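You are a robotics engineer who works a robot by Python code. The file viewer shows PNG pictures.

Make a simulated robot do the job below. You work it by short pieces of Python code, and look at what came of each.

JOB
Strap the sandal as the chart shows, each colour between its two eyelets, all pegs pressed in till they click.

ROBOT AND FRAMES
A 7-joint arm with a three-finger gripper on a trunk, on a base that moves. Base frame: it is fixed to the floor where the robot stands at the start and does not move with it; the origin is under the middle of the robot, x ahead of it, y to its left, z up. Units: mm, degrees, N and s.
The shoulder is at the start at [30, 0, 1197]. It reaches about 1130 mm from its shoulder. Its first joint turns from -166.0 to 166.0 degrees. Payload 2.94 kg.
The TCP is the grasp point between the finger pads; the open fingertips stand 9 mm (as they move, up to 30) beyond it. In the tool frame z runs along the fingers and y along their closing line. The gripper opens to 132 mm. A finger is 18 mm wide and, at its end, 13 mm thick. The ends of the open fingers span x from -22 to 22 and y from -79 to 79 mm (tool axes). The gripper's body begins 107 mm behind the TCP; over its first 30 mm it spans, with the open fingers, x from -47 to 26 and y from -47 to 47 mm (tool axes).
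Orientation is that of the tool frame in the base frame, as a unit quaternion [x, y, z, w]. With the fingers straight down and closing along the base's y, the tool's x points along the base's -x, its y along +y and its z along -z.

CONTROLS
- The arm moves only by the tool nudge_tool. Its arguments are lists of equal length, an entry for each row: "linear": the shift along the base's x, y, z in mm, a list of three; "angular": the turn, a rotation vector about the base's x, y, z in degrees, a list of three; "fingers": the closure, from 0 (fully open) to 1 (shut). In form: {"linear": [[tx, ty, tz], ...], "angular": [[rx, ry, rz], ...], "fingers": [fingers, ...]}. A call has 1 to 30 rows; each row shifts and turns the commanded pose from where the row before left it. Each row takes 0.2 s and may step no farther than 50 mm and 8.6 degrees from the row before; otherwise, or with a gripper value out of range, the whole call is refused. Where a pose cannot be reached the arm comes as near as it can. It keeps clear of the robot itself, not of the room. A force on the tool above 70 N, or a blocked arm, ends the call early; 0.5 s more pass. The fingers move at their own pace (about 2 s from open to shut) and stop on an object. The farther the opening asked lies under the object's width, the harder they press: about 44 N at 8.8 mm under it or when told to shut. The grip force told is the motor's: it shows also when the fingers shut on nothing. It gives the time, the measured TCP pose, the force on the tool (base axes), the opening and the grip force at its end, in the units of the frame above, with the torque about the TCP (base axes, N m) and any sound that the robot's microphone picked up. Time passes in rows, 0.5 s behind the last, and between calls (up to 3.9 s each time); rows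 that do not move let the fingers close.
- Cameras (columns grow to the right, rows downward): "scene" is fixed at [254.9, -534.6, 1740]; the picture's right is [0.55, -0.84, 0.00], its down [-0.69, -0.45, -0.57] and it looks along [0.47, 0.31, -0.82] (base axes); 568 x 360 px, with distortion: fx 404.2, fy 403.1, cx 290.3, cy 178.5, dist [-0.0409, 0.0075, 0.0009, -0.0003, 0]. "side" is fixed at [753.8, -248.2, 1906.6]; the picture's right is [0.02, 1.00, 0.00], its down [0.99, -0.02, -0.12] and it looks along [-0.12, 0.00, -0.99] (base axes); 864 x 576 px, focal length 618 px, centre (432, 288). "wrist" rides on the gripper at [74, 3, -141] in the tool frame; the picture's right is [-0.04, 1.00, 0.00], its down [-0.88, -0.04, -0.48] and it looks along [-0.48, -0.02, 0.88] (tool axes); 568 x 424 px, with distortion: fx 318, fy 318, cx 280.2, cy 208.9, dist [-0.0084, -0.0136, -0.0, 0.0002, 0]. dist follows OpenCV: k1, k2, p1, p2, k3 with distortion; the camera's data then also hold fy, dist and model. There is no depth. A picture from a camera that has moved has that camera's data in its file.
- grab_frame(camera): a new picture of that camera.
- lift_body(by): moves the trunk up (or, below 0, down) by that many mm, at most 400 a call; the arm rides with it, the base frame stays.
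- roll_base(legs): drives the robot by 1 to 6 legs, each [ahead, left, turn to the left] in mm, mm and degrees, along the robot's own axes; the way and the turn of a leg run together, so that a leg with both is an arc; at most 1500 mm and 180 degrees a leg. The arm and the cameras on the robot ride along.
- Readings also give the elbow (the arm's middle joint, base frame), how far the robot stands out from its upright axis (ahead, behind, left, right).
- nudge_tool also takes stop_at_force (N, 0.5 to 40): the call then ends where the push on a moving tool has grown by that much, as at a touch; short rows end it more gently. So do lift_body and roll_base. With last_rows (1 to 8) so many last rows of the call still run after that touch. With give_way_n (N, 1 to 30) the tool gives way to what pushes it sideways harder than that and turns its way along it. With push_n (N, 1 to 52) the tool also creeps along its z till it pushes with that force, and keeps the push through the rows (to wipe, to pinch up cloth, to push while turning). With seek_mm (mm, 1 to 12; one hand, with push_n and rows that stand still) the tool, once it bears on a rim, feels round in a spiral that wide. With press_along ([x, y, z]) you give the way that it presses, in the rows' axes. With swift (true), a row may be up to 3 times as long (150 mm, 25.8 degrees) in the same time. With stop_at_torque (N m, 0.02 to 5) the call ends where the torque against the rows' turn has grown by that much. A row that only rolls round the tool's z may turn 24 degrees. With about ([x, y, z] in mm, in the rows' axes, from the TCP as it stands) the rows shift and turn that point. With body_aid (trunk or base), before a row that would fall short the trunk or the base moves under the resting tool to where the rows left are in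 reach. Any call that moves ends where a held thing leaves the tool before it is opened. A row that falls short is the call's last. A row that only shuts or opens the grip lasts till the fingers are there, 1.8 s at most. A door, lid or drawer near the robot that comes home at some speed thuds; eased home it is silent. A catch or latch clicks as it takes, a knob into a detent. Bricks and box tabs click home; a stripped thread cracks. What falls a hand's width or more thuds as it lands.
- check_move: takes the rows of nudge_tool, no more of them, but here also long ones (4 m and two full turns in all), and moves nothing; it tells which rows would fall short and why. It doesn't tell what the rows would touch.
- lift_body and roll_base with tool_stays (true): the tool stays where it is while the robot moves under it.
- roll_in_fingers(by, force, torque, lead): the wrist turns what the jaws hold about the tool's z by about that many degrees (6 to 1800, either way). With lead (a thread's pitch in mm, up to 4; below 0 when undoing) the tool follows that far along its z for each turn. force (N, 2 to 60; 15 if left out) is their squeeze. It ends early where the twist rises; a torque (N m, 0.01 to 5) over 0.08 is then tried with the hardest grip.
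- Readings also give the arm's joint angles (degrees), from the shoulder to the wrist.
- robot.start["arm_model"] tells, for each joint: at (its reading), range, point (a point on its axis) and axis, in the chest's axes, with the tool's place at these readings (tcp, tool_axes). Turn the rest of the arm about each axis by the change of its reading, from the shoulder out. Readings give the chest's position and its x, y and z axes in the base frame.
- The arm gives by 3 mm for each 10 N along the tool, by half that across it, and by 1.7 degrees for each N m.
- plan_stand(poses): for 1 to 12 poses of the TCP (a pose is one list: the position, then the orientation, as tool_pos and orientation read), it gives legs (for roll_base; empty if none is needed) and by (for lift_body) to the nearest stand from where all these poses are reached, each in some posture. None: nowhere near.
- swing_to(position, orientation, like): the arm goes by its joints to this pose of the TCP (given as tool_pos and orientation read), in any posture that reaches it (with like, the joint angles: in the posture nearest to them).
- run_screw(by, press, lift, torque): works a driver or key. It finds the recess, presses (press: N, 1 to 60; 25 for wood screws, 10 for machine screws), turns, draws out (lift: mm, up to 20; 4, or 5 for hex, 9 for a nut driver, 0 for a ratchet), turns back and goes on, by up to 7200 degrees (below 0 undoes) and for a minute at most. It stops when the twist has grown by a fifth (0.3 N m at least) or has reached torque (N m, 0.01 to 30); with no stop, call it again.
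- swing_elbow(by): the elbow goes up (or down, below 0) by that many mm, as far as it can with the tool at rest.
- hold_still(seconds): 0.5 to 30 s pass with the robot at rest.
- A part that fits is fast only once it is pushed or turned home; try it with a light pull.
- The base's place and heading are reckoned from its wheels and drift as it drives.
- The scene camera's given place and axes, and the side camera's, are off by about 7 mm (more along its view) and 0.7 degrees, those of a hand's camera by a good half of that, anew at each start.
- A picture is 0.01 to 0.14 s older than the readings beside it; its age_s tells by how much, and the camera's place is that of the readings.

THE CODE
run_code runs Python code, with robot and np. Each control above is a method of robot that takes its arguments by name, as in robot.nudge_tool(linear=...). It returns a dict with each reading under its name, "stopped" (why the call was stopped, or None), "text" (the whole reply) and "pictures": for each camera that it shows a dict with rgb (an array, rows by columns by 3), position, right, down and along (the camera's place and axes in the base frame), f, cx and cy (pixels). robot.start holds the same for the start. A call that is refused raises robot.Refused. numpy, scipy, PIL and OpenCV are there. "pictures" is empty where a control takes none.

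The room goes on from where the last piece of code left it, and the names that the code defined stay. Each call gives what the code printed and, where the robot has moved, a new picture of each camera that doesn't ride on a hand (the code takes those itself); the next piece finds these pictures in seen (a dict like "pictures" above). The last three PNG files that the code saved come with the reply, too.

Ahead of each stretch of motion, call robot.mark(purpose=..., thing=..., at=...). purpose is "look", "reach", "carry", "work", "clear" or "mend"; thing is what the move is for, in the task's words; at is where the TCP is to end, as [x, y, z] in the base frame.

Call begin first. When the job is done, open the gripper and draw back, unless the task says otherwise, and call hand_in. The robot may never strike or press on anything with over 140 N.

Request:
begin()

```text
The code runs in /workdir/runs/start0.
t: 0.0
tool_pos: [385.0, -366.4, 976.9]
orientation: [0.0, 1.0, 0.001, -0.001]
wrist_force: [0.5, -0.3, -0.1]
moment: [-0.03, -0.01, -0.01]
opening: 132.1
gripper_force: 0.3
joint angles: [46.0, 10.6, 32.4, 99.9, 0.1, 37.0, -46.0]
elbow: [188.9, -159.9, 1553.4]
trunk travel left (down, up): [-261.0, 279.0]
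robot x, y, heading: [1.0, -0.3, -0.0]
stands out: [452.0, 270.0, 282.0, 454.0]
chest position: [3.5, -1.6, 1196.7]
chest axes: [[1.0, 0.0, -0.0032], [0.0, 1.0, 0.0018], [0.0032, -0.0018, 1.0]]
at 0 s; pictures: scene, side
```

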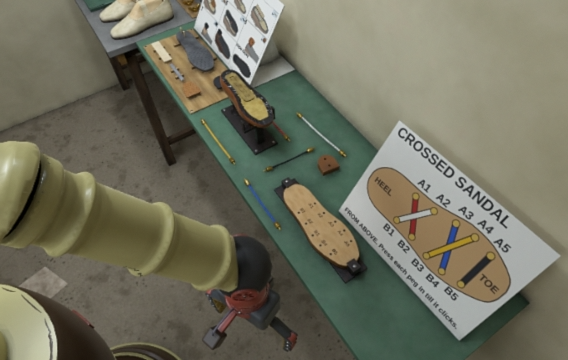

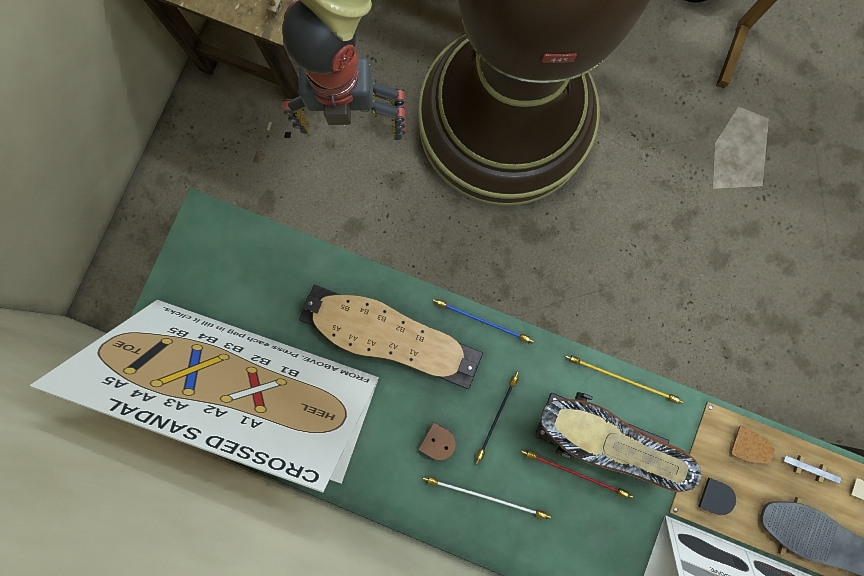

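```python
import numpy as np, cv2
from PIL import Image
print(robot.start.keys())
for k,v in robot.start.items():
    if k not in('pictures','text'): print(k,v)
P=robot.start['pictures']
for k,p in P.items():
    print(k,{a:b for a,b in p.items() if a!='rgb'}, p['rgb'].shape)
def crop(img,x0,y0,x1,y1,s,name,rot=0):
    im=Image.fromarray(img[y0:y1,x0:x1]).resize((int((x1-x0)*s),int((y1-y0)*s)),Image.BICUBIC)
    if rot: im=im.rotate(rot,expand=True)
    im.save(name)
crop(P['side']['rgb'],20,280,400,500,3.5,'a.png',180)
crop(P['side']['rgb'],280,260,720,540,3,'b.png')
crop(P['scene']['rgb'],180,60,568,350,3.3,'c.png')
```

```text
dict_keys(['stopped', 'text', 't', 'tool_pos', 'orientation', 'wrist_force', 'moment', 'opening', 'gripper_force', 'joint angles', 'elbow', 'trunk travel left (down, up)', 'robot x, y, heading', 'stands out', 'chest position', 'chest axes', 'pictures', 'arm_model'])
stopped None
t 0.0
tool_pos [385.0, -366.4, 976.9]
orientation [0.0, 1.0, 0.001, -0.001]
wrist_force [0.5, -0.3, -0.1]
moment [-0.03, -0.01, -0.01]
opening 132.1
gripper_force 0.3
joint angles [46.0, 10.6, 32.4, 99.9, 0.1, 37.0, -46.0]
elbow [188.9, -159.9, 1553.4]
trunk travel left (down, up) [-261.0, 279.0]
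robot x, y, heading [1.0, -0.3, -0.0]
stands out [452.0, 270.0, 282.0, 454.0]
chest position [3.5, -1.6, 1196.7]
chest axes [[1.0, 0.0, -0.0032], [0.0, 1.0, 0.0018], [0.0032, -0.0018, 1.0]]
arm_model {'at': [45.97, 10.58, 32.42, 99.93, 0.09, 36.96, -46.05], 'range': [[-164.0, 164.0], [-84.0, 118.0], [-26.0, 95.0], [2.0, 147.0], [-164.0, 164.0], [-115.0, 115.0], [-172.0, 172.0]], 'point': [[26.8, 1.8, -176.8], [26.2, 2.1, 1.2], [54.0, -27.0, 221.1], [180.7, -158.3, 356.9], [259.3, -239.5, 277.0], [377.7, -361.6, 53.7], [378.0, -361.8, -16.3]], 'axis': [[0.0032, -0.0018, -1.0], [0.719, 0.695, 0.0011], [0.719, 0.695, 0.0011], [0.719, 0.695, 0.0011], [0.4216, -0.4349, -0.7957], [0.7199, 0.6941, 0.002], [0.0053, -0.0026, -1.0]], 'slides': [False, False, False, False, False, False, False], 'tcp': [379.1, -362.3, -214.3], 'tool_axes': [[-1.0, -0.0001, -0.0053], [-0.0001, 1.0, -0.0026], [0.0053, -0.0026, -1.0]]}
scene {'position': array([ 254.9, -534.6, 1740. ]), 'right': array([ 0.5484, -0.8362,  0.    ]), 'down': array([-0.6895, -0.4522, -0.5657]), 'along': array([ 0.4731,  0.3102, -0.8246]), 'f': 404.2, 'cx': 290.3, 'cy': 178.5, 'fy': 403.1, 'dist': array([-0.0409,  0.0075,  0.0009, -0.0003,  0.    ]), 'model': 'radial', 'age_s': 0.116} (360, 568, 3)
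wrist {'position': array([ 311.7, -362.5, 1118. ]), 'right': array([4.310e-02, 9.991e-01, 4.000e-04]), 'down': array([ 0.8792, -0.038 ,  0.4749]), 'along': array([ 0.4745, -0.0201, -0.88  ]), 'f': 318.0, 'cx': 280.2, 'cy': 208.9, 'fy': 318.0, 'dist': array([-0.0084, -0.0136, -0.    ,  0.0002,  0.    ]), 'model': 'radial', 'age_s': 0.133} (424, 568, 3)
side {'position': array([ 753.8, -248.2, 1906.6]), 'right': array([0.0241, 0.9997, 0.    ]), 'down': array([ 0.9929, -0.0239, -0.1165]), 'along': array([-0.1164,  0.0028, -0.9932]), 'f': 617.8, 'cx': 432.0, 'cy': 288.0, 'age_s': 0.125} (576, 864, 3)
at 0 s; pictures: a.png, b.png, c.png
```

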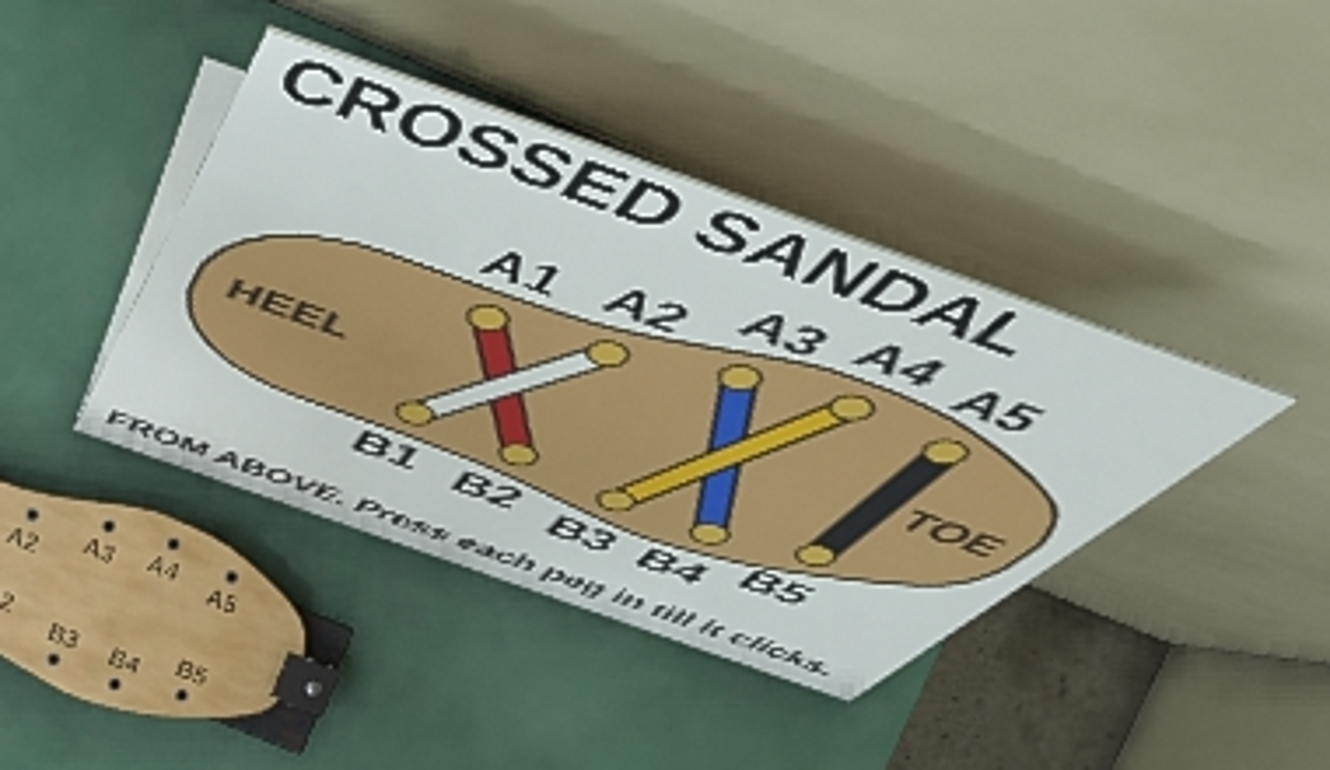

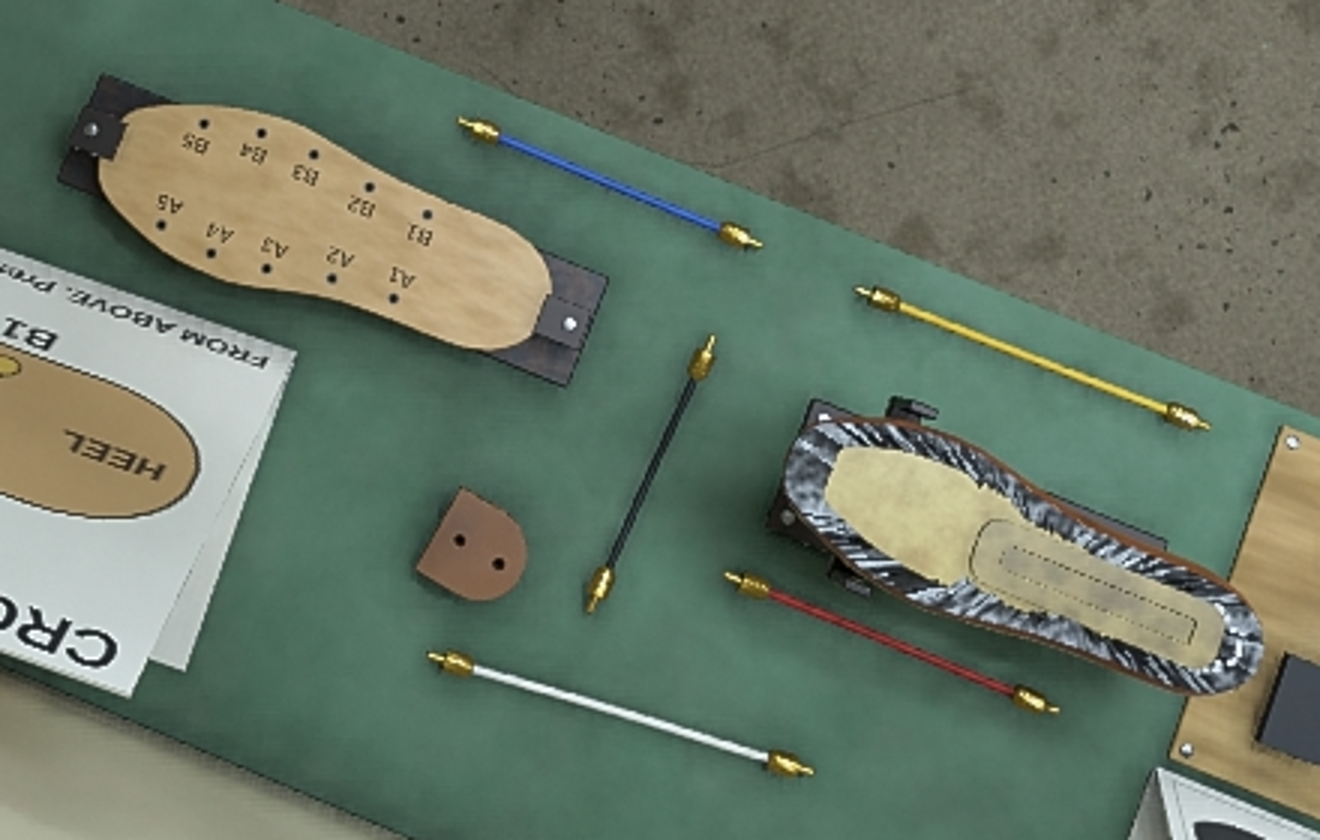

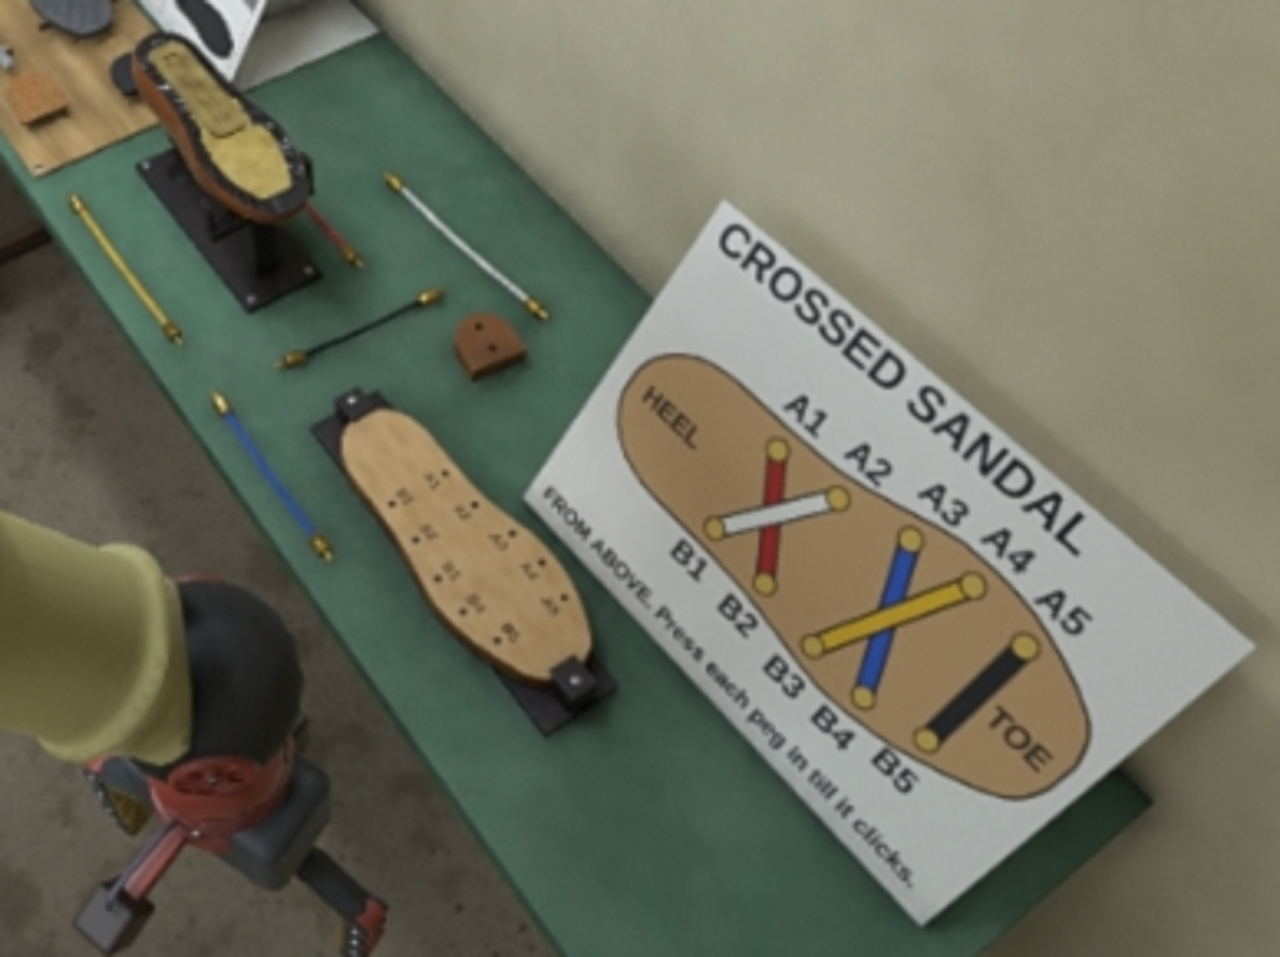

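```python
from scipy.spatial.transform import Rotation as R
def ray(p,u,v):
    f=p['f'];fy=p.get('fy',f)
    if 'dist' in p and p['dist'] is not None:
        K=np.array([[f,0,p['cx']],[0,fy,p['cy']],[0,0,1.]])
        x,y=cv2.undistortPoints(np.array([[[u,v]]],float),K,np.array(p['dist'],float))[0,0]
    else: x=(u-p['cx'])/f;y=(v-p['cy'])/fy
    d=x*np.array(p['right'])+y*np.array(p['down'])+np.array(p['along'])
    return np.array(p['position'],float),d/np.linalg.norm(d)
def proj(p,X):
    X=np.atleast_2d(X)-np.array(p['position'])
    c=np.stack([X@p['right'],X@p['down'],X@p['along']],1)
    x=c[:,0]/c[:,2];y=c[:,1]/c[:,2]
    if 'dist' in p:
        k1,k2,p1,p2,k3=p['dist'];r2=x*x+y*y;m=1+k1*r2+k2*r2**2+k3*r2**3
        x,y=x*m+2*p1*x*y+p2*(r2+2*x*x),y*m+p1*(r2+2*y*y)+2*p2*x*y
    return np.stack([x*p['f']+p['cx'],y*p.get('fy',p['f'])+p['cy']],1)
def tri(obs):
    A=np.zeros((3,3));b=np.zeros(3)
    rs=[ray(*o) for o in obs]
    for o,d in rs:
        M=np.eye(3)-np.outer(d,d);A+=M;b+=M@o
    X=np.linalg.solve(A,b)
    return X,[float(np.linalg.norm(np.cross(X-o,d))) for o,d in rs]
def onz(p,u,v,z):
    o,d=ray(p,u,v);return o+d*(z-o[2])/d[2]
sb=lambda x,y:(280+(x+.5)/3-.5,260+(y+.5)/3-.5)
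sc=lambda x,y:(180+(x+.5)/3.3-.5,60+(y+.5)/3.3-.5)
pts={'A1':((393,298),(445,473)),'A2':((332,278),(475,505)),'A3':((266,268),(513,533)),'A4':((211,253),(542,562)),'A5':((161,224),(564,597)),
'B1':((427,214),(391,504)),'B2':((369,187),(415,540)),'B3':((314,154),(437,579)),'B4':((261,132),(463,611)),'B5':((204,123),(498,640)),
'blue0':((483,131),(321,545)),'blue1':((737,236),(220,403)),'yel0':((883,299),(173,331)),'yel1':((1184,416),(77,205)),
'blk0':((703,364),(293,358)),'blk1':((600,583),(429,298)),'wh0':((457,664),(535,308)),'wh1':((785,765),(395,183)),'red0':((753,586),(351,255)),
'clampT':((91,130),(575,681)),'clampH':((570,323),(353,401)),'heelh1':((460,540),(492,348)),'heelh2':((499,564),(479,327))}
T0={}
for k,(a,b) in pts.items():
    X,e=tri([(P['side'],*sb(*a)),(P['scene'],*sc(*b))]);T0[k]=X
    print(k,X.round(1),np.round(e,1))
Image.fromarray(P['wrist']['rgb']).resize((1136,848),Image.BICUBIC).save('a.png')
crop(P['side']['rgb'],420,285,550,355,10,'b.png')
crop(P['side']['rgb'],260,0,430,150,7,'c.png')
```

```text
A1 [ 750.6 -285.7  822.1] [0.4 0.4]
A2 [ 738.2 -320.9  822.5] [0.4 0.4]
A3 [ 731.5 -358.9  825. ] [0.3 0.3]
A4 [ 721.9 -390.4  825.2] [0.1 0.1]
A5 [ 704.4 -419.   826.8] [0.2 0.2]
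B1 [ 702.4 -264.9  822.7] [0.5 0.5]
B2 [ 685.7 -298.2  823. ] [0.2 0.2]
B3 [ 665.8 -330.1  824.2] [0.3 0.3]
B4 [ 652.4 -360.8  827.1] [0.5 0.5]
B5 [ 646.4 -394.2  827.1] [0.7 0.7]
blue0 [ 652.5 -230.9  797.6] [0.9 0.9]
blue1 [719.  -80.8 795.4] [1. 1.]
yel0 [759.4   4.  791.9] [2.6 2.6]
yel1 [833.4 181.3 784.1] [3.3 3.3]
blk0 [ 794.4 -103.7  791.4] [1.2 1.2]
blk1 [ 920.  -168.   788.2] [0. 0.]
wh0 [ 964.9 -253.4  785.4] [0.1 0.1]
wh1 [1027.2  -63.   783.7] [0.1 0.1]
red0 [924.7 -78.5 786.3] [1. 1.]
clampT [ 648.6 -458.5  830. ] [0.7 0.7]
clampH [ 768.1 -184.2  821.6] [1.5 1.5]
heelh1 [ 891.1 -249.7  805. ] [0.1 0.1]
heelh2 [ 905.7 -227.6  803.3] [0.3 0.3]
at 0 s; pictures: a.png, b.png, c.png
```

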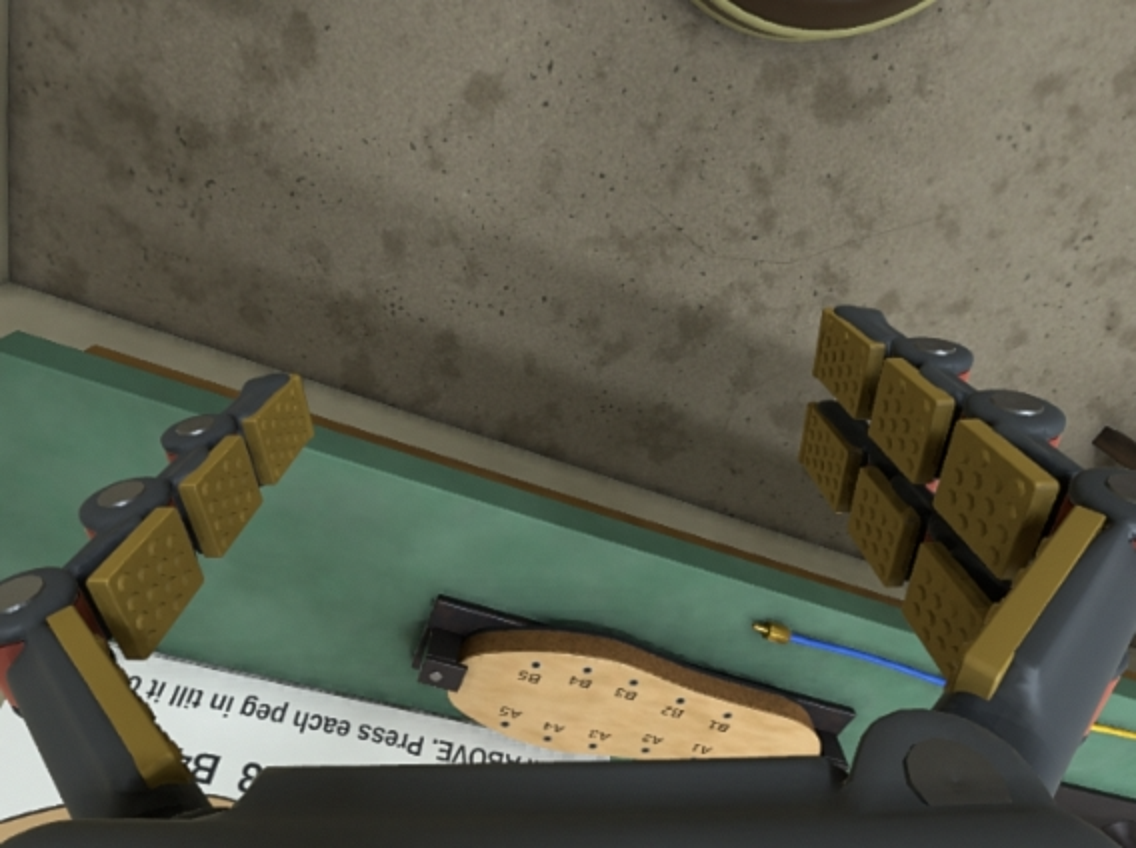

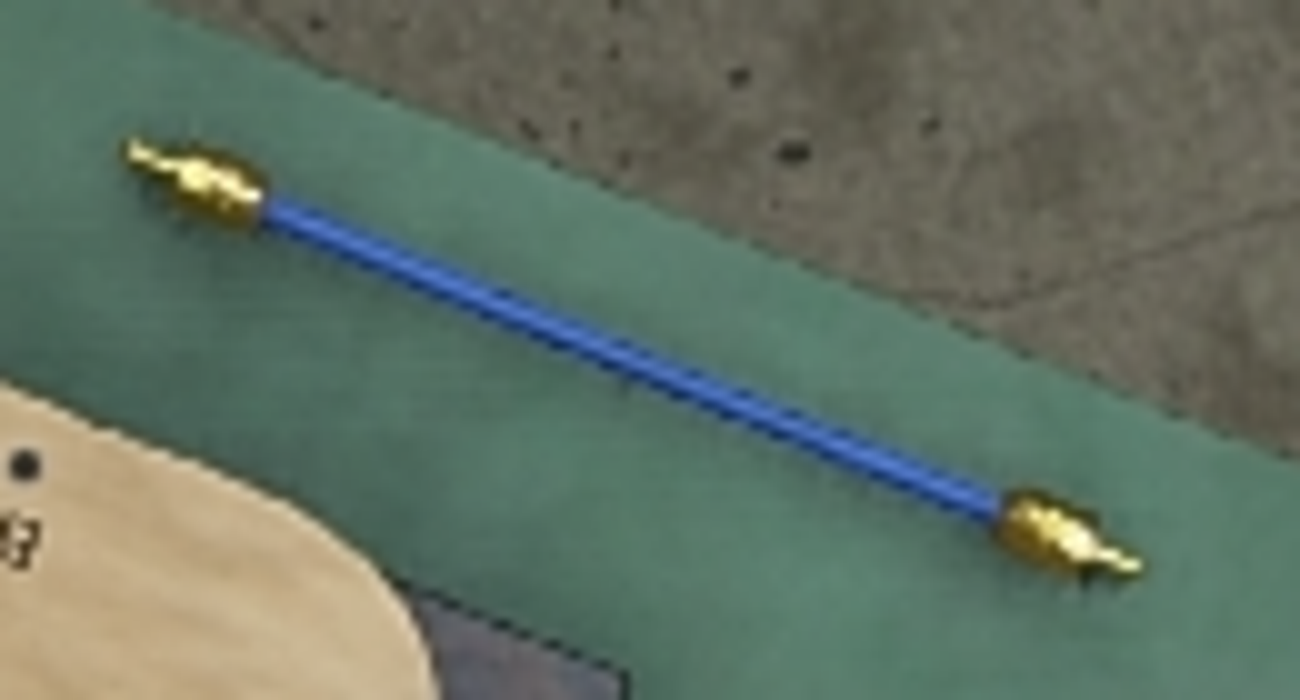

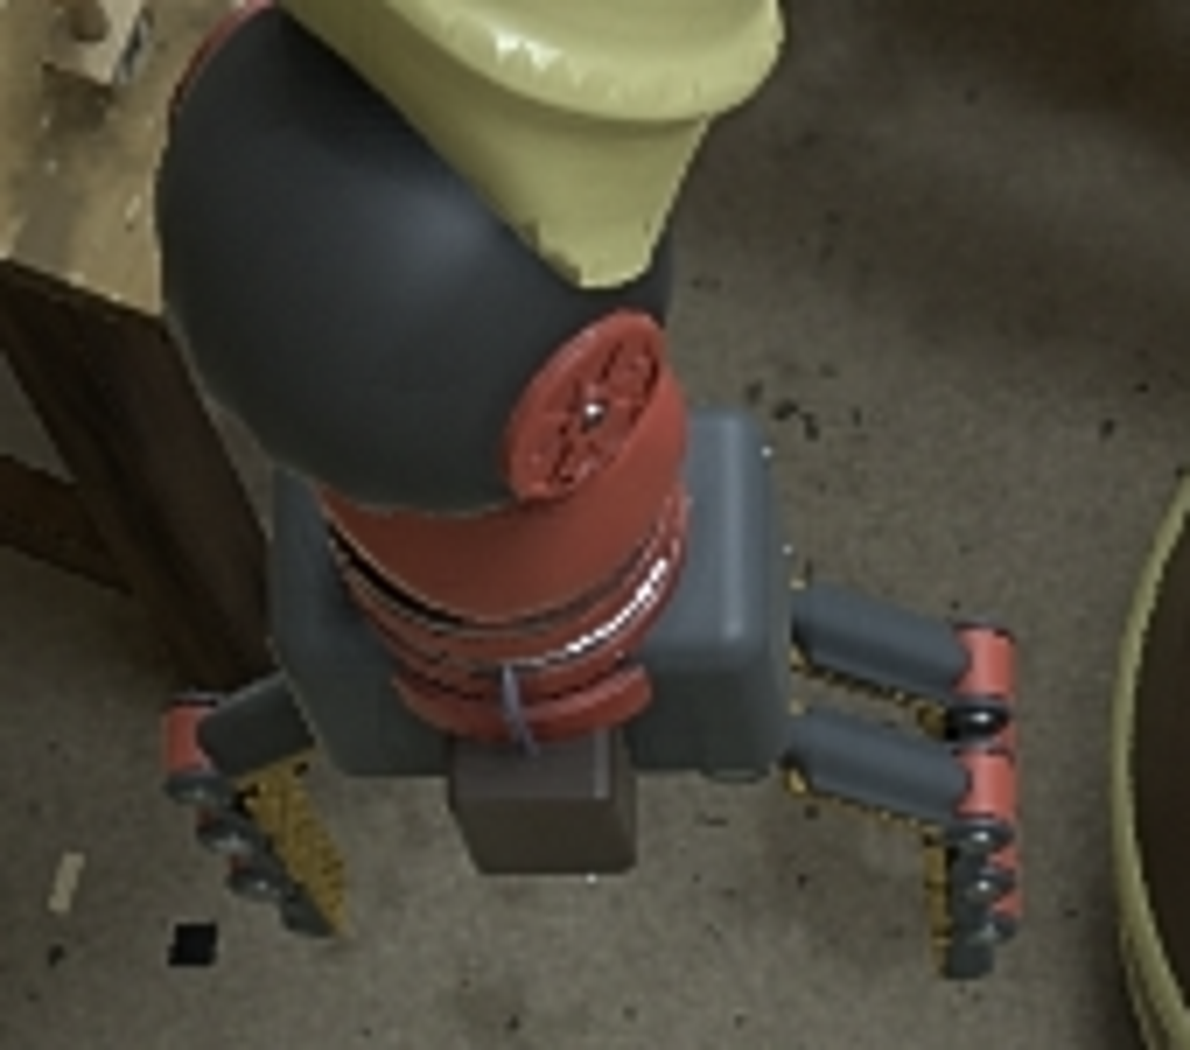

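```python
for k,(a,b) in {'chBL':((379,377),(339,211)),'chTL':((324,492),(399,121)),'chTR':((30,385),(560,256)),'chBR':((157,300),(459,340))}.items():
    X,e=tri([(P['side'],*a),(P['scene'],*b)]);T0[k]=X;print(k,X.round(1),np.round(e,1))
for k,(a,b) in {'shoetoe':((790,465),(290,212)),'shoeheel':((1258,660),(150,38)),'standbolt':((824,417),(251,299)),'standbolt2':((788,518),(308,271)),'board':((1292,442),(40,167))}.items():
    X,e=tri([(P['side'],*sb(*a)),(P['scene'],*sc(*b))]);T0[k]=X;print(k,X.round(1),np.round(e,1))
def pose(r): return np.array(r['tool_pos'],float),R.from_quat(r['orientation'])
p0,R0=pose(robot.start)
w=P['wrist']
camT={k:R0.inv().apply(w[k]) for k in('right','down','along')};camT['position']=R0.inv().apply(w['position']-p0)
for k in('f','fy','cx','cy','dist'):camT[k]=w[k]
print(camT)
def ony(u,v,y):
    o,d=ray(camT,u,v);return o+d*(y-o[1])/d[1]
crop(w['rgb'],30,170,170,340,6,'a.png');crop(w['rgb'],390,140,550,340,6,'b.png')
for n,pp,y in(('thumb',[(298,376),(315,430),(280,485),(254,425)],-66),('f1',[(824,309),(812,372),(856,418),(872,345)],66),('f2',[(810,403),(798,455),(838,512),(848,455)],66)):
    for u,v in pp: print(n,ony((u+.5)/2-.5,(v+.5)/2-.5,y).round(1))
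```

```text
chBL [ 781.6 -344.9  791. ] [1.4 1.4]
chTL [ 925.7 -396.8 1048.1] [1.2 1.2]
chTR [ 772.8 -789.1 1061.7] [2.9 2.9]
chBR [ 633.8 -737.4  803.2] [1.4 1.4]
shoetoe [842.4 -75.8 919.9] [0.3 0.3]
shoeheel [949.3 160.5 917. ] [2.5 2.5]
standbolt [827.4 -33.6 791.7] [1.6 1.6]
standbolt2 [885.8 -56.4 787.5] [1.1 1.1]
board [850.1 242.7 787.5] [3.6 3.6]
{'right': array([-0.04310111,  0.99909889,  0.001512  ]), 'down': array([-0.87824837, -0.03704837, -0.4767325 ]), 'along': array([-0.47625901, -0.02185901,  0.87900728]), 'position': array([  73.58204504,    4.18204504, -140.94503591]), 'f': 318.0, 'fy': 318.0, 'cx': 280.2, 'cy': 208.9, 'dist': array([-0.0084, -0.0136, -0.    ,  0.0002,  0.    ])}
thumb [  8.8 -66.    6.5]
thumb [ -7.9 -66.    8.1]
thumb [ -8.8 -66.  -16.8]
thumb [  9.1 -66.  -19.8]
f1 [20.4 66.   8.2]
f1 [ 3.  66.   9.4]
f1 [  4.3  66.  -18.1]
f1 [ 21.8  66.  -18.6]
f2 [-5.1 66.   7.6]
f2 [-22.6  66.   10. ]
f2 [-20.9  66.  -18.6]
f2 [ -5.4  66.  -17.9]
at 0 s; pictures: a.png, b.png
```

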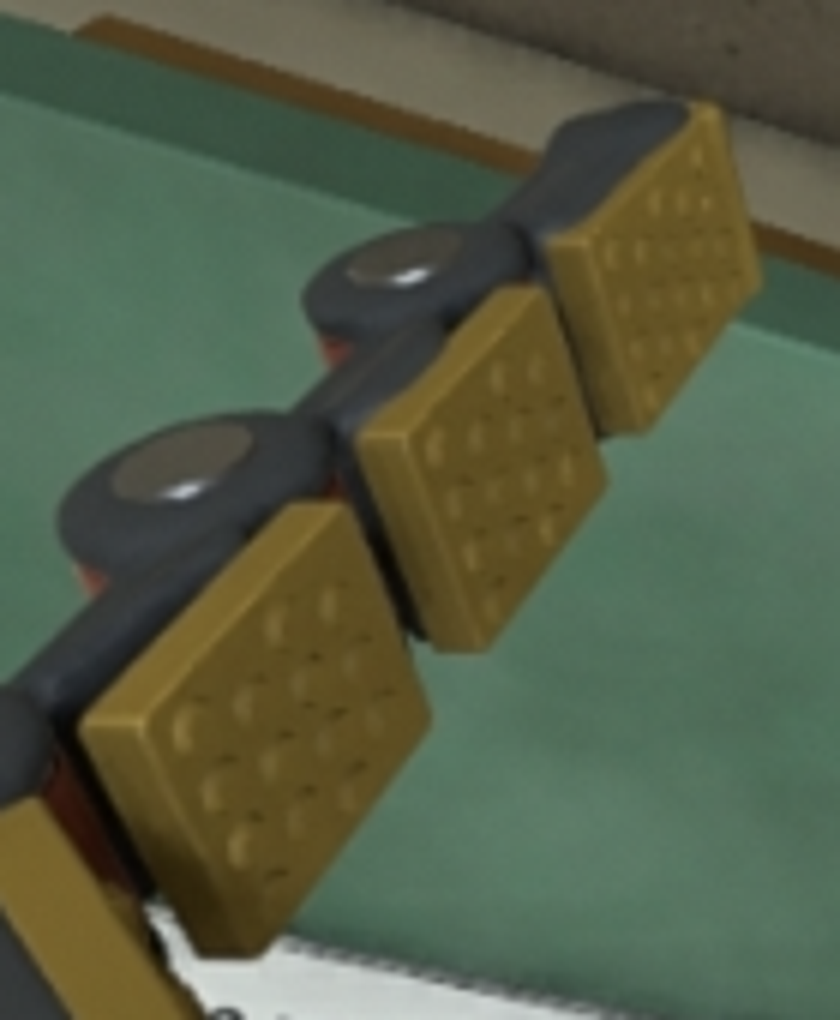

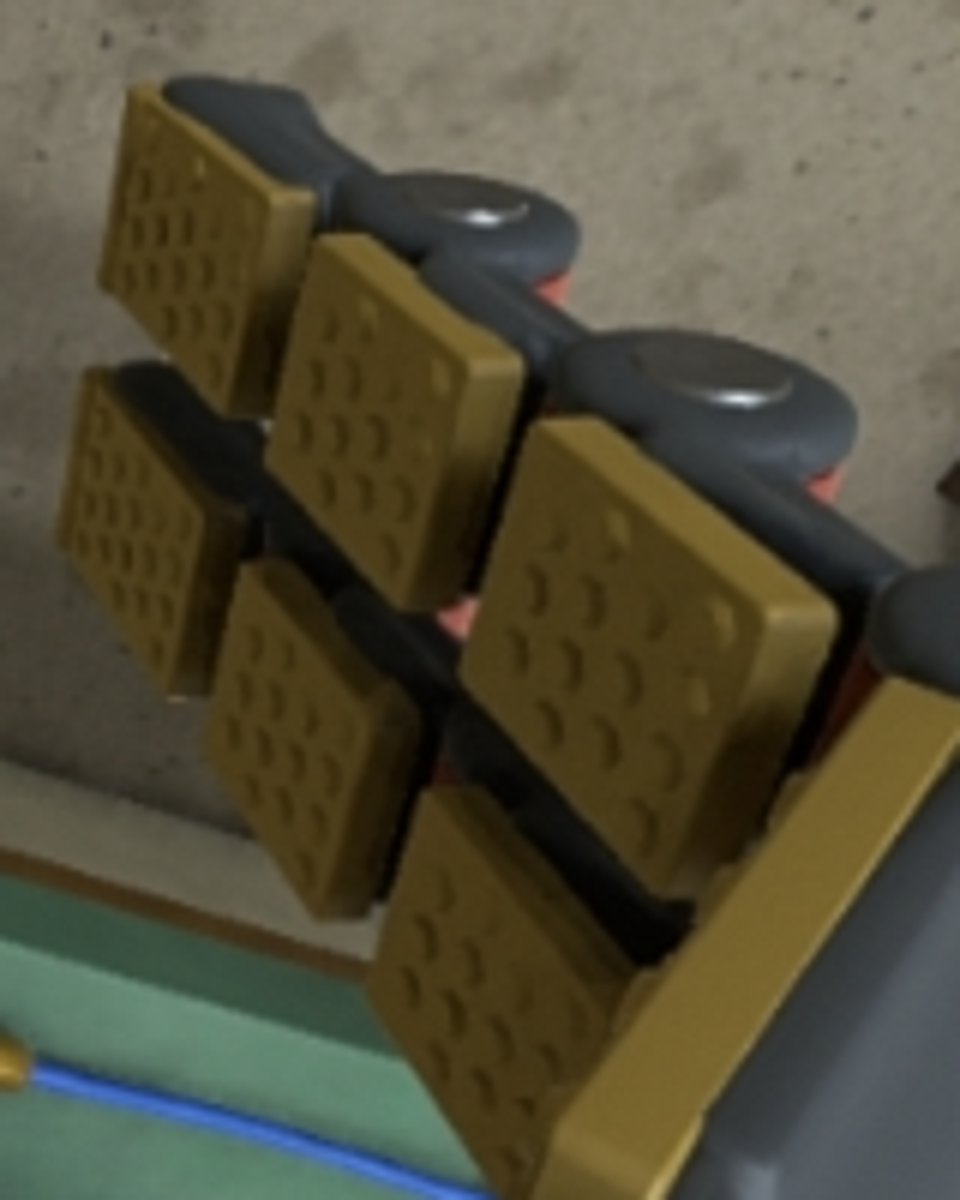

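```python
from scipy.optimize import least_squares
AM=robot.start['arm_model']
ax=np.array(AM['axis']);ax/=np.linalg.norm(ax,axis=1)[:,None];pt=np.array(AM['point']);q0=np.array(AM['at']);rng=np.array(AM['range'])
Rt0=R.from_matrix(np.array(AM['tool_axes']).T)
def fk(q,chest):
    Rm=np.eye(3);t=np.zeros(3);js=[]
    for i in range(7):
        js.append(Rm@pt[i]+t+chest)
        Ri=R.from_rotvec(ax[i]*np.radians(q[i]-q0[i])).as_matrix()
        t=t+Rm@(pt[i]-Ri@pt[i]);Rm=Rm@Ri
    return Rm@np.array(AM['tcp'])+t+chest,R.from_matrix(Rm)*Rt0,np.array(js)
def ik(p,Rr,q,chest,w3=0.3):
    q=np.array(q,float)
    def f(x):
        a,b,_=fk(x,chest);return np.r_[a-p,(b*Rr.inv()).as_rotvec()*300,(x[2]-q[2])*w3*0.05]
    s=least_squares(f,q);return s.x,np.linalg.norm(s.fun[:6])
Z=np.array([0,0,1.])
def Rtool(xaz,pitch=0):
    # xaz: azimuth of tool x with the fingers down; pitch>0 swings the fingers up toward that azimuth (camera on top)
    x=np.array([np.cos(np.radians(xaz)),np.sin(np.radians(xaz)),0]);c,s=np.cos(np.radians(pitch)),np.sin(np.radians(pitch))
    xx=c*x+s*Z;zz=-c*Z+s*x
    return R.from_matrix(np.stack([xx,np.cross(zz,xx),zz],1))
n=np.array([0.932,-0.363,0]);u=np.array([0.363,0.932,0])
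for px in[(200,192),(450,288),(700,393)]:
    X=onz(P['side'],*px,785);print('edge',X.round(),X@n,X@u)
print('stool',onz(P['side'],722,85,0).round())
for base in([260,290],[230,350]):
  for hz in(1197,1000):
    chest=np.array([base[0]+3,base[1]-1,hz]);print(base,hz)
    for nm,X,az,pi,g in[('blk0',T0['blk0']+[0,0,25],-27,0,[30,20,32,80,0,40,160]),('blk1',T0['blk1']+[0,0,25],153,0,[30,20,32,80,0,40,0]),('wh1',T0['wh1']+[0,0,25],-108,0,[30,20,32,80,0,40,-90]),('wh0',T0['wh0']+[0,0,25],72,0,[30,20,32,80,0,40,90]),('red0',T0['red0']+[0,0,25],69,0,[30,20,32,80,0,40,90]),
        ('B1',T0['B1']-25*n+22*Z,-21,90,[70,20,32,110,125,90,0]),('B5',T0['B5']-25*n+22*Z,-21,90,[70,20,32,110,125,90,0]),('A5',T0['A5']+40*Z,159,0,[70,20,32,80,0,40,0])]:
        q,e=ik(X,Rtool(az,pi),g,chest);print('  ',nm,q.round(),round(e,1))
```

```text
edge [ 432. -673.  785.] 646.7822096705167 -469.96466010320864
edge [ 623. -212.  785.] 657.7798664159665 28.48186831338824
edge [823. 231. 785.] 683.6579391379206 513.7555573199404
stool [-107.  710.    0.]
[260, 290] 1197
   blk0 [ 38.  40.  32.  73.  -0.  35. 169.] 0.0
   blk1 [36. 58. 32. 34. -0. 56. -9.] 0.0
   wh1 [ 26.  70.  32.  11.   0.  68. -98.] 0.0
   wh0 [ 39.  98. -11.  16.  -0.  75.  69.] 7.6
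   red0 [30. 51. 32. 49. -0. 48. 81.] 0.0
   B1 [ 73.  61.  32.  85. 128.  89.   1.] 0.0
   B5 [ 82.  65.  32.  66. 118.  81.  16.] 0.0
   A5 [ 60.  64.  32.  13.  -0.  71. -39.] 0.0
[260, 290] 1000
   blk0 [ 38.  22.  32.  74.  -0.  52. 169.] 0.0
   blk1 [36. 43. 32. 35. -0. 70. -9.] 0.0
   wh1 [ 26.  53.  32.  16.   0.  79. -98.] 0.0
   wh0 [ 39.  85. -10.  16.  -0.  89.  69.] 4.0
   red0 [30. 35. 32. 51. -0. 62. 81.] 0.0
   B1 [ 73.  34.  32. 102. 128.  83.   9.] 0.0
   B5 [ 82.  40.  32.  82. 117.  78.  23.] 0.0
   A5 [ 60.  56.  32.   3.  -0.  90. -39.] 0.0
[230, 350] 1197
   blk0 [ 40.  47.  32.  58.  -0.  43. 167.] 0.0
   blk1 [ 38.  82.  21.   0.  -0.  76. -11.] 0.0
   wh1 [  28.   98.  -11.   16.    0.   75. -100.] 11.3
   wh0 [ 41.  98. -11.  16.  -0.  70.  67.] 53.4
   red0 [33. 61. 32. 28. -0. 59. 78.] 0.0
   B1 [ 72.  63.  32.  74. 129.  83.   9.] 0.0
   B5 [ 80.  69.  32.  51. 118.  76.  24.] 0.0
   A5 [ 60.  94. -11.  16.  -0.  78. -39.] 19.4
[230, 350] 1000
   blk0 [ 40.  30.  32.  59.  -0.  59. 167.] 0.0
   blk1 [ 38.  67.  25.  -1.  -0.  90. -11.] 0.0
   wh1 [  28.   85.  -10.   16.    0.   88. -100.] 7.5
   wh0 [ 41.  85. -11.  16.  -0.  83.  67.] 49.7
   red0 [33. 46. 32. 30. -0. 72. 78.] 0.0
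   B1 [ 72.  37.  32.  91. 128.  77.  15.] 0.0
   B5 [ 80.  45.  32.  69. 116.  73.  30.] 0.0
   A5 [ 60.  82. -11.  16.  -0.  90. -39.] 25.2
at 0 s; pictures: none, as the robot has not moved
```

```python
def pathq(p0,az0,pi0,p1,az1,pi1,q,chest,N=8):
    out=[]
    for s in np.linspace(0,1,N*4+1):
        q,e=ik(p0+(p1-p0)*s,Rtool(az0+(az1-az0)*s,pi0+(pi1-pi0)*s),q,chest);out.append(np.r_[q,e])
    return np.array(out)[::4]
np.set_printoptions(suppress=True,linewidth=150)
for base in([330,200],[320,150]):
    chest=np.array([base[0]+3,base[1]-1,1197]);print(base)
    for nm,X,az,pi,g in[('blk0',T0['blk0']+[0,0,25],-27,0,[30,20,32,80,0,40,160]),('wh1',T0['wh1']+[0,0,25],-108,0,[30,20,32,80,0,40,-90]),('wh0',T0['wh0']+[0,0,25],72,0,[30,20,32,80,0,40,90]),('red0',T0['red0']+[0,0,25],69,0,[30,20,32,80,0,40,90]),('blue0',T0['blue0']+[0,0,25],66,0,[30,20,32,80,0,40,90]),('blue1',T0['blue1']+[0,0,25],-114,0,[30,20,32,80,0,40,-90]),('yel0',T0['yel0']+[0,0,25],66,0,[30,20,32,80,0,40,90]),
        ('B1',T0['B1']-25*n+22*Z,-21,90,[70,20,32,110,125,90,0]),('B5',T0['B5']-25*n+22*Z,-21,90,[70,20,32,110,125,90,0]),('A5',T0['A5']+40*Z,159,0,[70,20,32,80,0,40,0])]:
        q,e=ik(X,Rtool(az,pi),g,chest);print('  ',nm,q.round(),round(e,1))
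chest=np.array([333,199,1197]);pB=T0['B5']-25*n+110*Z
print(pathq(T0['blk0']+160*Z,-27,0,pB,-21,90,[30,20,32,80,0,40,160],chest).round())
print(pathq(T0['blk1']+160*Z,153,0,pB,-21,90,[30,20,32,80,0,40,0],chest).round())
print(pathq(T0['blue0']+160*Z,66,0,pB,-21,90,[30,20,32,80,0,40,90],chest).round())
print(pathq(T0['blue1']+160*Z,-114,0,pB,-21,90,[30,20,32,80,0,40,-90],chest).round())
```

```text
[330, 200]
   blk0 [ 35.  32.  32.  94.  -0.  22. 172.] 0.0
   wh1 [ 22.  49.  32.  54.   0.  45. -94.] 0.0
   wh0 [37. 55. 32. 42. -0. 52. 71.] 0.0
   red0 [26. 40. 32. 75.  0. 33. 85.] 0.0
   blue0 [56. 30. 32. 96. -0. 22. 58.] 0.0
   blue1 [  38.   27.   32.  107.   -0.   14. -104.] 0.0
   yel0 [ 26.  27.  32. 108.   0.  13.  88.] 0.0
   B1 [ 79.  61.  32. 100. 121.  96. -11.] 0.0
   B5 [ 89.  61.  32.  83. 112.  88.   4.] 0.0
   A5 [ 61.  43.  32.  58.  -0.  47. -40.] 0.0
[320, 150]
   blk0 [ 30.  31.  32.  97.  -0.  20. 177.] 0.0
   wh1 [ 18.  48.  32.  56.   0.  44. -90.] 0.0
   wh0 [33. 52. 32. 49. -0. 48. 75.] 0.0
   red0 [22. 39. 32. 77.  0. 32. 89.] 0.0
   blue0 [ 52.  28.  32. 102.  -0.  18.  63.] 0.0
   blue1 [ 32.  26.  32. 110.  -0.  12. -98.] 0.0
   yel0 [ 20.  27.  32. 110.   0.  12.  94.] 0.0
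   B1 [ 76.  62.  32. 105. 124. 101. -16.] 0.0
   B5 [ 87.  60.  32.  91. 114.  91.  -2.] 0.0
   A5 [ 58.  38.  32.  67.  -0.  42. -37.] 0.0
[[ 35.  16.  32.  96.  -0.  36. 172.   0.]
 [ 41.  13.  32. 104.   8.  20. 158.   0.]
 [ 48.  12.  32. 111.  61.  10.  99.   0.]
 [ 56.  14.  32. 115. 120.  19.  32.   0.]
 [ 64.  18.  32. 116. 127.  35.  16.   0.]
 [ 73.  24.  32. 114. 125.  50.   9.   0.]
 [ 80.  32.  32. 109. 120.  64.   6.   0.]
 [ 85.  40.  32. 102. 116.  76.   6.   0.]
 [ 88.  49.  32.  92. 112.  87.   7.   0.]]
[[ 33.  31.  32.  68.  -0.  49.  -6.   0.]
 [ 38.  36.  32.  59.   2.  64.  10.   0.]
 [ 45.  41.  32.  52.  10.  76.  21.   0.]
 [ 53.  45.  32.  49.  20.  83.  31.   0.]
 [ 63.  46.  32.  52.  34.  84.  37.   0.]
 [ 72.  45.  32.  61.  49.  81.  38.   0.]
 [ 80.  44.  32.  72.  67.  77.  32.   0.]
 [ 86.  45.  32.  83.  89.  78.  20.   0.]
 [ 88.  49.  32.  92. 112.  87.   7.   0.]]
[[ 56.  15.  32.  98.  -0.  36.  58.   0.]
 [ 62.  19.  32.  91.  14.  44.  52.   0.]
 [ 69.  23.  32.  87.  27.  51.  48.   0.]
 [ 75.  27.  32.  85.  40.  56.  44.   0.]
 [ 80.  30.  32.  85.  53.  59.  39.   0.]
 [ 84.  34.  32.  86.  68.  63.  32.   0.]
 [ 88.  38.  32.  89.  83.  68.  23.   0.]
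 [ 89.  43.  32.  91.  98.  76.  14.   0.]
 [ 88.  49.  32.  92. 112.  87.   7.   0.]]
[[  38.    9.   32.  109.   -0.   30. -104.    0.]
 [  37.   10.   32.  110.  -24.   26.  -93.    0.]
 [  37.   10.   32.  114.  -61.   21.  -69.    0.]
 [  40.   11.   32.  120. -115.   23.  -29.    0.]
 [  47.   15.   32.  124. -156.   37.   -5.    0.]
 [  59.   22.   32.  125. -183.   55.   -0.    0.]
 [  72.   30.   32.  120. -207.   69.   -1.    0.]
 [  82.   39.   32.  108. -230.   78.    0.    0.]
 [  88.   49.   32.   92. -248.   87.    7.    0.]]
at 0 s; pictures: none, as the robot has not moved
```

```python
LOG=[];PICS=[]
def show(r):
    print({k:r[k] for k in('t','stopped','tool_pos','orientation','wrist_force','moment','opening','gripper_force','joint angles') if k in r})
    for k in r:
        if k not in('t','stopped','tool_pos','orientation','wrist_force','moment','opening','gripper_force','joint angles','text','pictures','elbow','trunk travel left (down, up)','robot x, y, heading','stands out','chest position','chest axes'): print('  ',k,r[k])
def rec(r,pr=True):
    global cur
    cur=r;LOG.append({k:v for k,v in r.items() if k!='pictures'})
    if pr: show(r)
    return r
def snap(name=None,s=2,cam='wrist'):
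    r=robot.grab_frame(camera=cam);p=r['pictures'][cam]
    p['tool']=pose(r) if 'tool_pos' in r else pose(cur);p['cam']=cam
    PICS.append(p)
    if name: Image.fromarray(p['rgb']).resize((int(p['rgb'].shape[1]*s),int(p['rgb'].shape[0]*s)),Image.BICUBIC).save(name)
    print('pic',len(PICS)-1,cam)
    return p
robot.mark(purpose='reach',thing='black strap',at=[715,-166,977])
r=rec(robot.roll_base(legs=[[330,200,0]]))
print(r['text'])
w1=snap('a.png')
```

```text
{'t': 3.1, 'stopped': None, 'tool_pos': [711.3, -168.8, 976.4], 'orientation': [0.0, 1.0, 0.001, 0.0], 'wrist_force': [-0.2, -0.1, 0.4], 'moment': [0.0, 0.01, 0.02], 'opening': 132.1, 'gripper_force': 0.1, 'joint angles': [46.1, 10.6, 32.4, 99.9, 0.1, 37.1, -46.2]}
t: 3.1
tool_pos: [711.3, -168.8, 976.4]
orientation: [0.0, 1.0, 0.001, 0.0]
wrist_force: [-0.2, -0.1, 0.4]
moment: [0.0, 0.01, 0.02]
opening: 132.1
gripper_force: 0.1
joint angles: [46.1, 10.6, 32.4, 99.9, 0.1, 37.1, -46.2]
elbow: [511.2, 36.4, 1552.6]
trunk travel left (down, up): [-261.0, 279.0]
robot x, y, heading: [326.5, 199.5, -0.0]
stands out: [450.0, 295.0, 282.0, 455.0]
chest position: [329.5, 195.1, 1196.7]
chest axes: [[1.0, 0.001, -0.0024], [-0.001, 1.0, 0.0021], [0.0024, -0.0021, 1.0]]
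pic 0 wrist
at 3 s; pictures: scene, side, a.png
```

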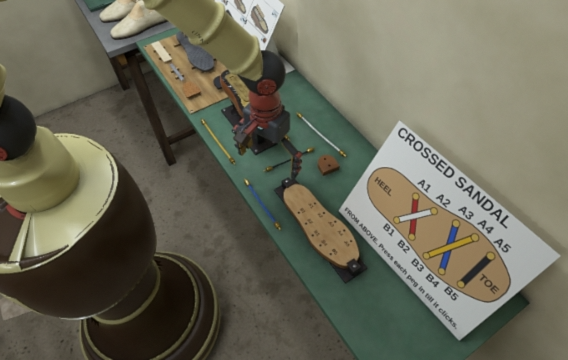

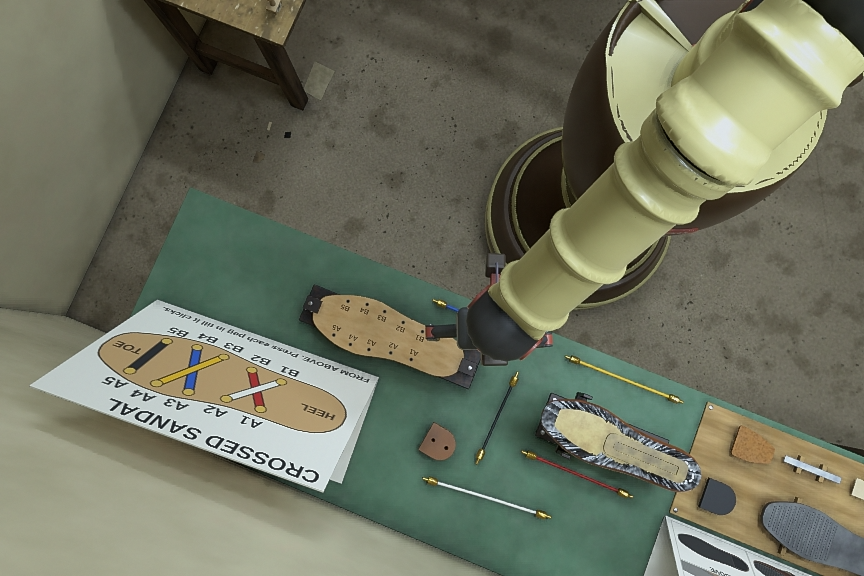

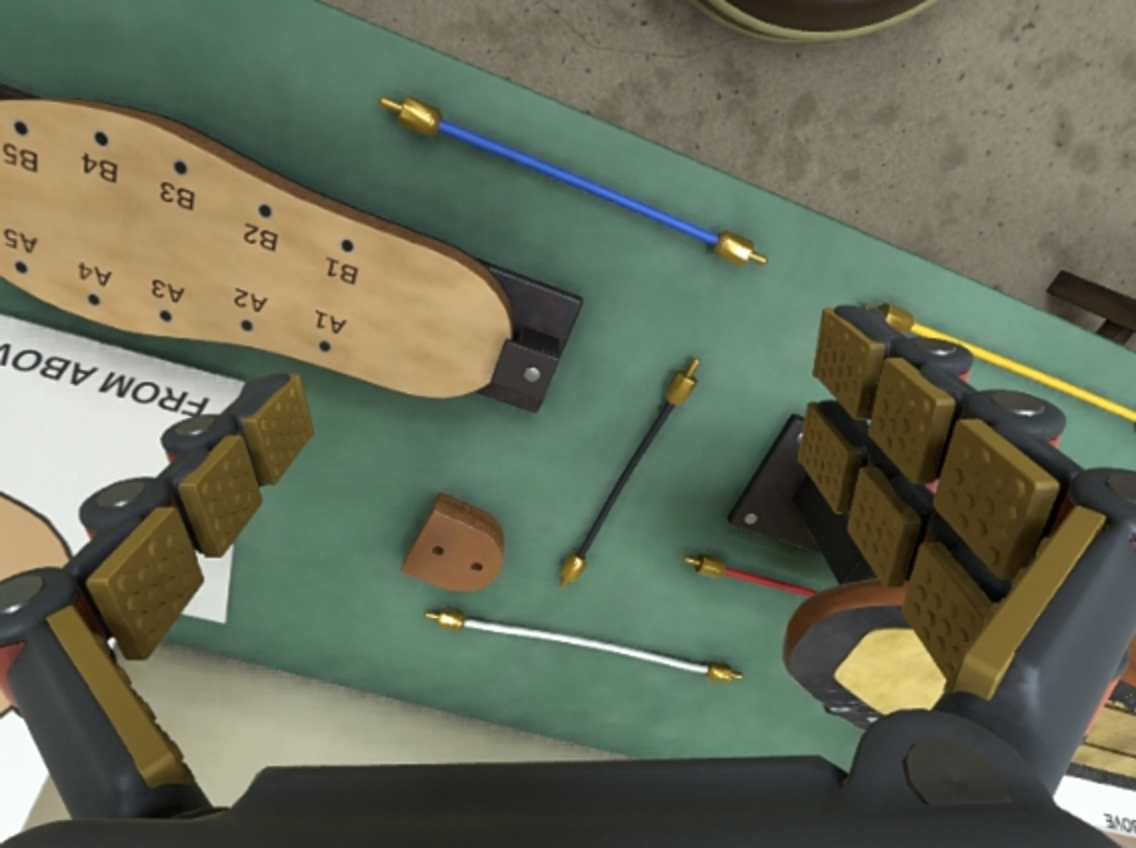

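```python
from scipy.interpolate import CubicSpline, PchipInterpolator
from scipy.spatial.transform import Slerp
CMD={'p':None,'R':None,'f':0.0}
def sync():
    CMD['p'],CMD['R']=pose(cur)
def rows_from(fn,N,f1=None,fspan=(0,1)):
    # fn(s)->(p,R)
    lin=[];ang=[];fs=[];pp,Rp=fn(0.);f0=CMD['f']
    for i in range(1,N+1):
        t=i/N; s=(0.5*t+0.5*(3*t*t-2*t**3)) if N>2 else t
        p,Rr=fn(s);lin.append((p-pp).tolist());ang.append(np.degrees((Rr*Rp.inv()).as_rotvec()).tolist());pp,Rp=p,Rr
        fs.append(f0 if f1 is None else float(f0+(f1-f0)*np.clip((t-fspan[0])/(fspan[1]-fspan[0]),0,1)))
    return dict(linear=lin,angular=ang,fingers=fs)
def mkpath(wps):
    ps=[CMD['p']]+[np.array(w[0],float) for w in wps];Rs=[CMD['R']]
    for w in wps: Rs.append(w[1] if w[1] is not None else Rs[-1])
    d=[max(np.linalg.norm(ps[i+1]-ps[i])/45,np.degrees((Rs[i+1]*Rs[i].inv()).magnitude())/7.5,1e-3) for i in range(len(wps))]
    ts=np.r_[0,np.cumsum(d)]/sum(d)
    sp=PchipInterpolator(ts,np.array(ps));sl=Slerp(ts,R.concatenate(Rs))
    return (lambda s:(sp(min(s,1.)),sl(min(s,1.)))),sum(d)
def plan(wps,f=None,fspan=(0,1),vmax=45,wmax=8,Nmin=1):
    fn,L=mkpath(wps);N=max(Nmin,int(np.ceil(L)))
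    while True:
        rw=rows_from(fn,N,f,fspan)
        if np.linalg.norm(rw['linear'],axis=1).max()<=vmax and np.linalg.norm(rw['angular'],axis=1).max()<=wmax: return rw
        N+=1
def go(wps,f=None,fspan=(0,1),vmax=45,wmax=8,Nmin=1,pr=True,**kw):
    rw=plan(wps,f,fspan,vmax,wmax,Nmin);N=len(rw['linear']);k=int(np.ceil(N/30));b=np.linspace(0,N,k+1).round().astype(int)
    for i in range(k):
        r=rec(robot.nudge_tool(**{a:v[b[i]:b[i+1]] for a,v in rw.items()},**kw),pr)
        if r['stopped']: break
    if f is not None: CMD['f']=f
    if r['stopped']: sync()
    else:
        CMD['p']=np.array(wps[-1][0],float)
        for w in wps:
            if w[1] is not None: CMD['R']=w[1]
        p,Rr=pose(r)
        if pr: print('  rows',N,'err',(p-CMD['p']).round(1),np.degrees((Rr*CMD['R'].inv()).as_rotvec()).round(2))
    return r
sync()
h=lambda x,y:((x+.5)/2-.5,(y+.5)/2-.5)
for nm,a,b in[('blk1',(600,583),(572,570)),('blk0',(703,364),(681,388)),('blue0',(483,131),(420,116)),('A1',(393,298),(324,346)),('B5',(204,123),(21,128))]:
    print(nm,*tri([(P['side'],*sb(*a)),(w1,*h(*b))]),onz(w1,*h(*b),T0[nm][2]))
tgt=np.array([915,-166,895.])
robot.mark(purpose='reach',thing='black strap, first peg',at=tgt.tolist())
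r=go([([830,-172,955],Rtool(165)),(tgt,Rtool(153))],f=0.76,fspan=(0,0.8),Nmin=9)
w2=snap('a.png')
```

```text
blk1 [ 917.3825737  -169.25192178  805.78556268] [0.038135034851558385, 0.038135034851542536] [ 933.0854512  -169.53049038  788.20326823]
blk0 [ 793.52020132 -103.91435057  799.96219066] [0.11994234036161254, 0.11994234036167223] [ 797.72939697 -102.39278945  791.37015313]
blue0 [ 651.22090044 -230.17076074  791.44405356] [0.2718651065473108, 0.2718651065472558] [ 650.73864238 -229.08736987  797.60656272]
A1 [ 750.04989166 -285.60912103  825.88182127] [0.5648910266873336, 0.5648910266872185] [ 751.11188004 -287.58620551  822.08511555]
B5 [ 645.23286646 -393.89252264  826.62289939] [0.8254413733101527, 0.8254413733102529] [ 644.42010055 -393.78136405  827.06034054]
{'t': 6.1, 'stopped': None, 'tool_pos': [917.4, -165.1, 895.9], 'orientation': [0.235, 0.972, 0.0, -0.001], 'wrist_force': [-0.2, -0.1, 0.2], 'moment': [-0.02, -0.01, 0.03], 'opening': 31.2, 'gripper_force': 0.0, 'joint angles': [33.1, 35.8, 27.1, 74.2, 0.3, 42.5, -6.2]}
   joints allow a turn about the tool's z of [170.0, -160.0]
  rows 9 err [2.4 0.9 0.9] [ 0.03  0.11 -0.18]
pic 1 wrist
at 6 s; pictures: scene, side, a.png
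```

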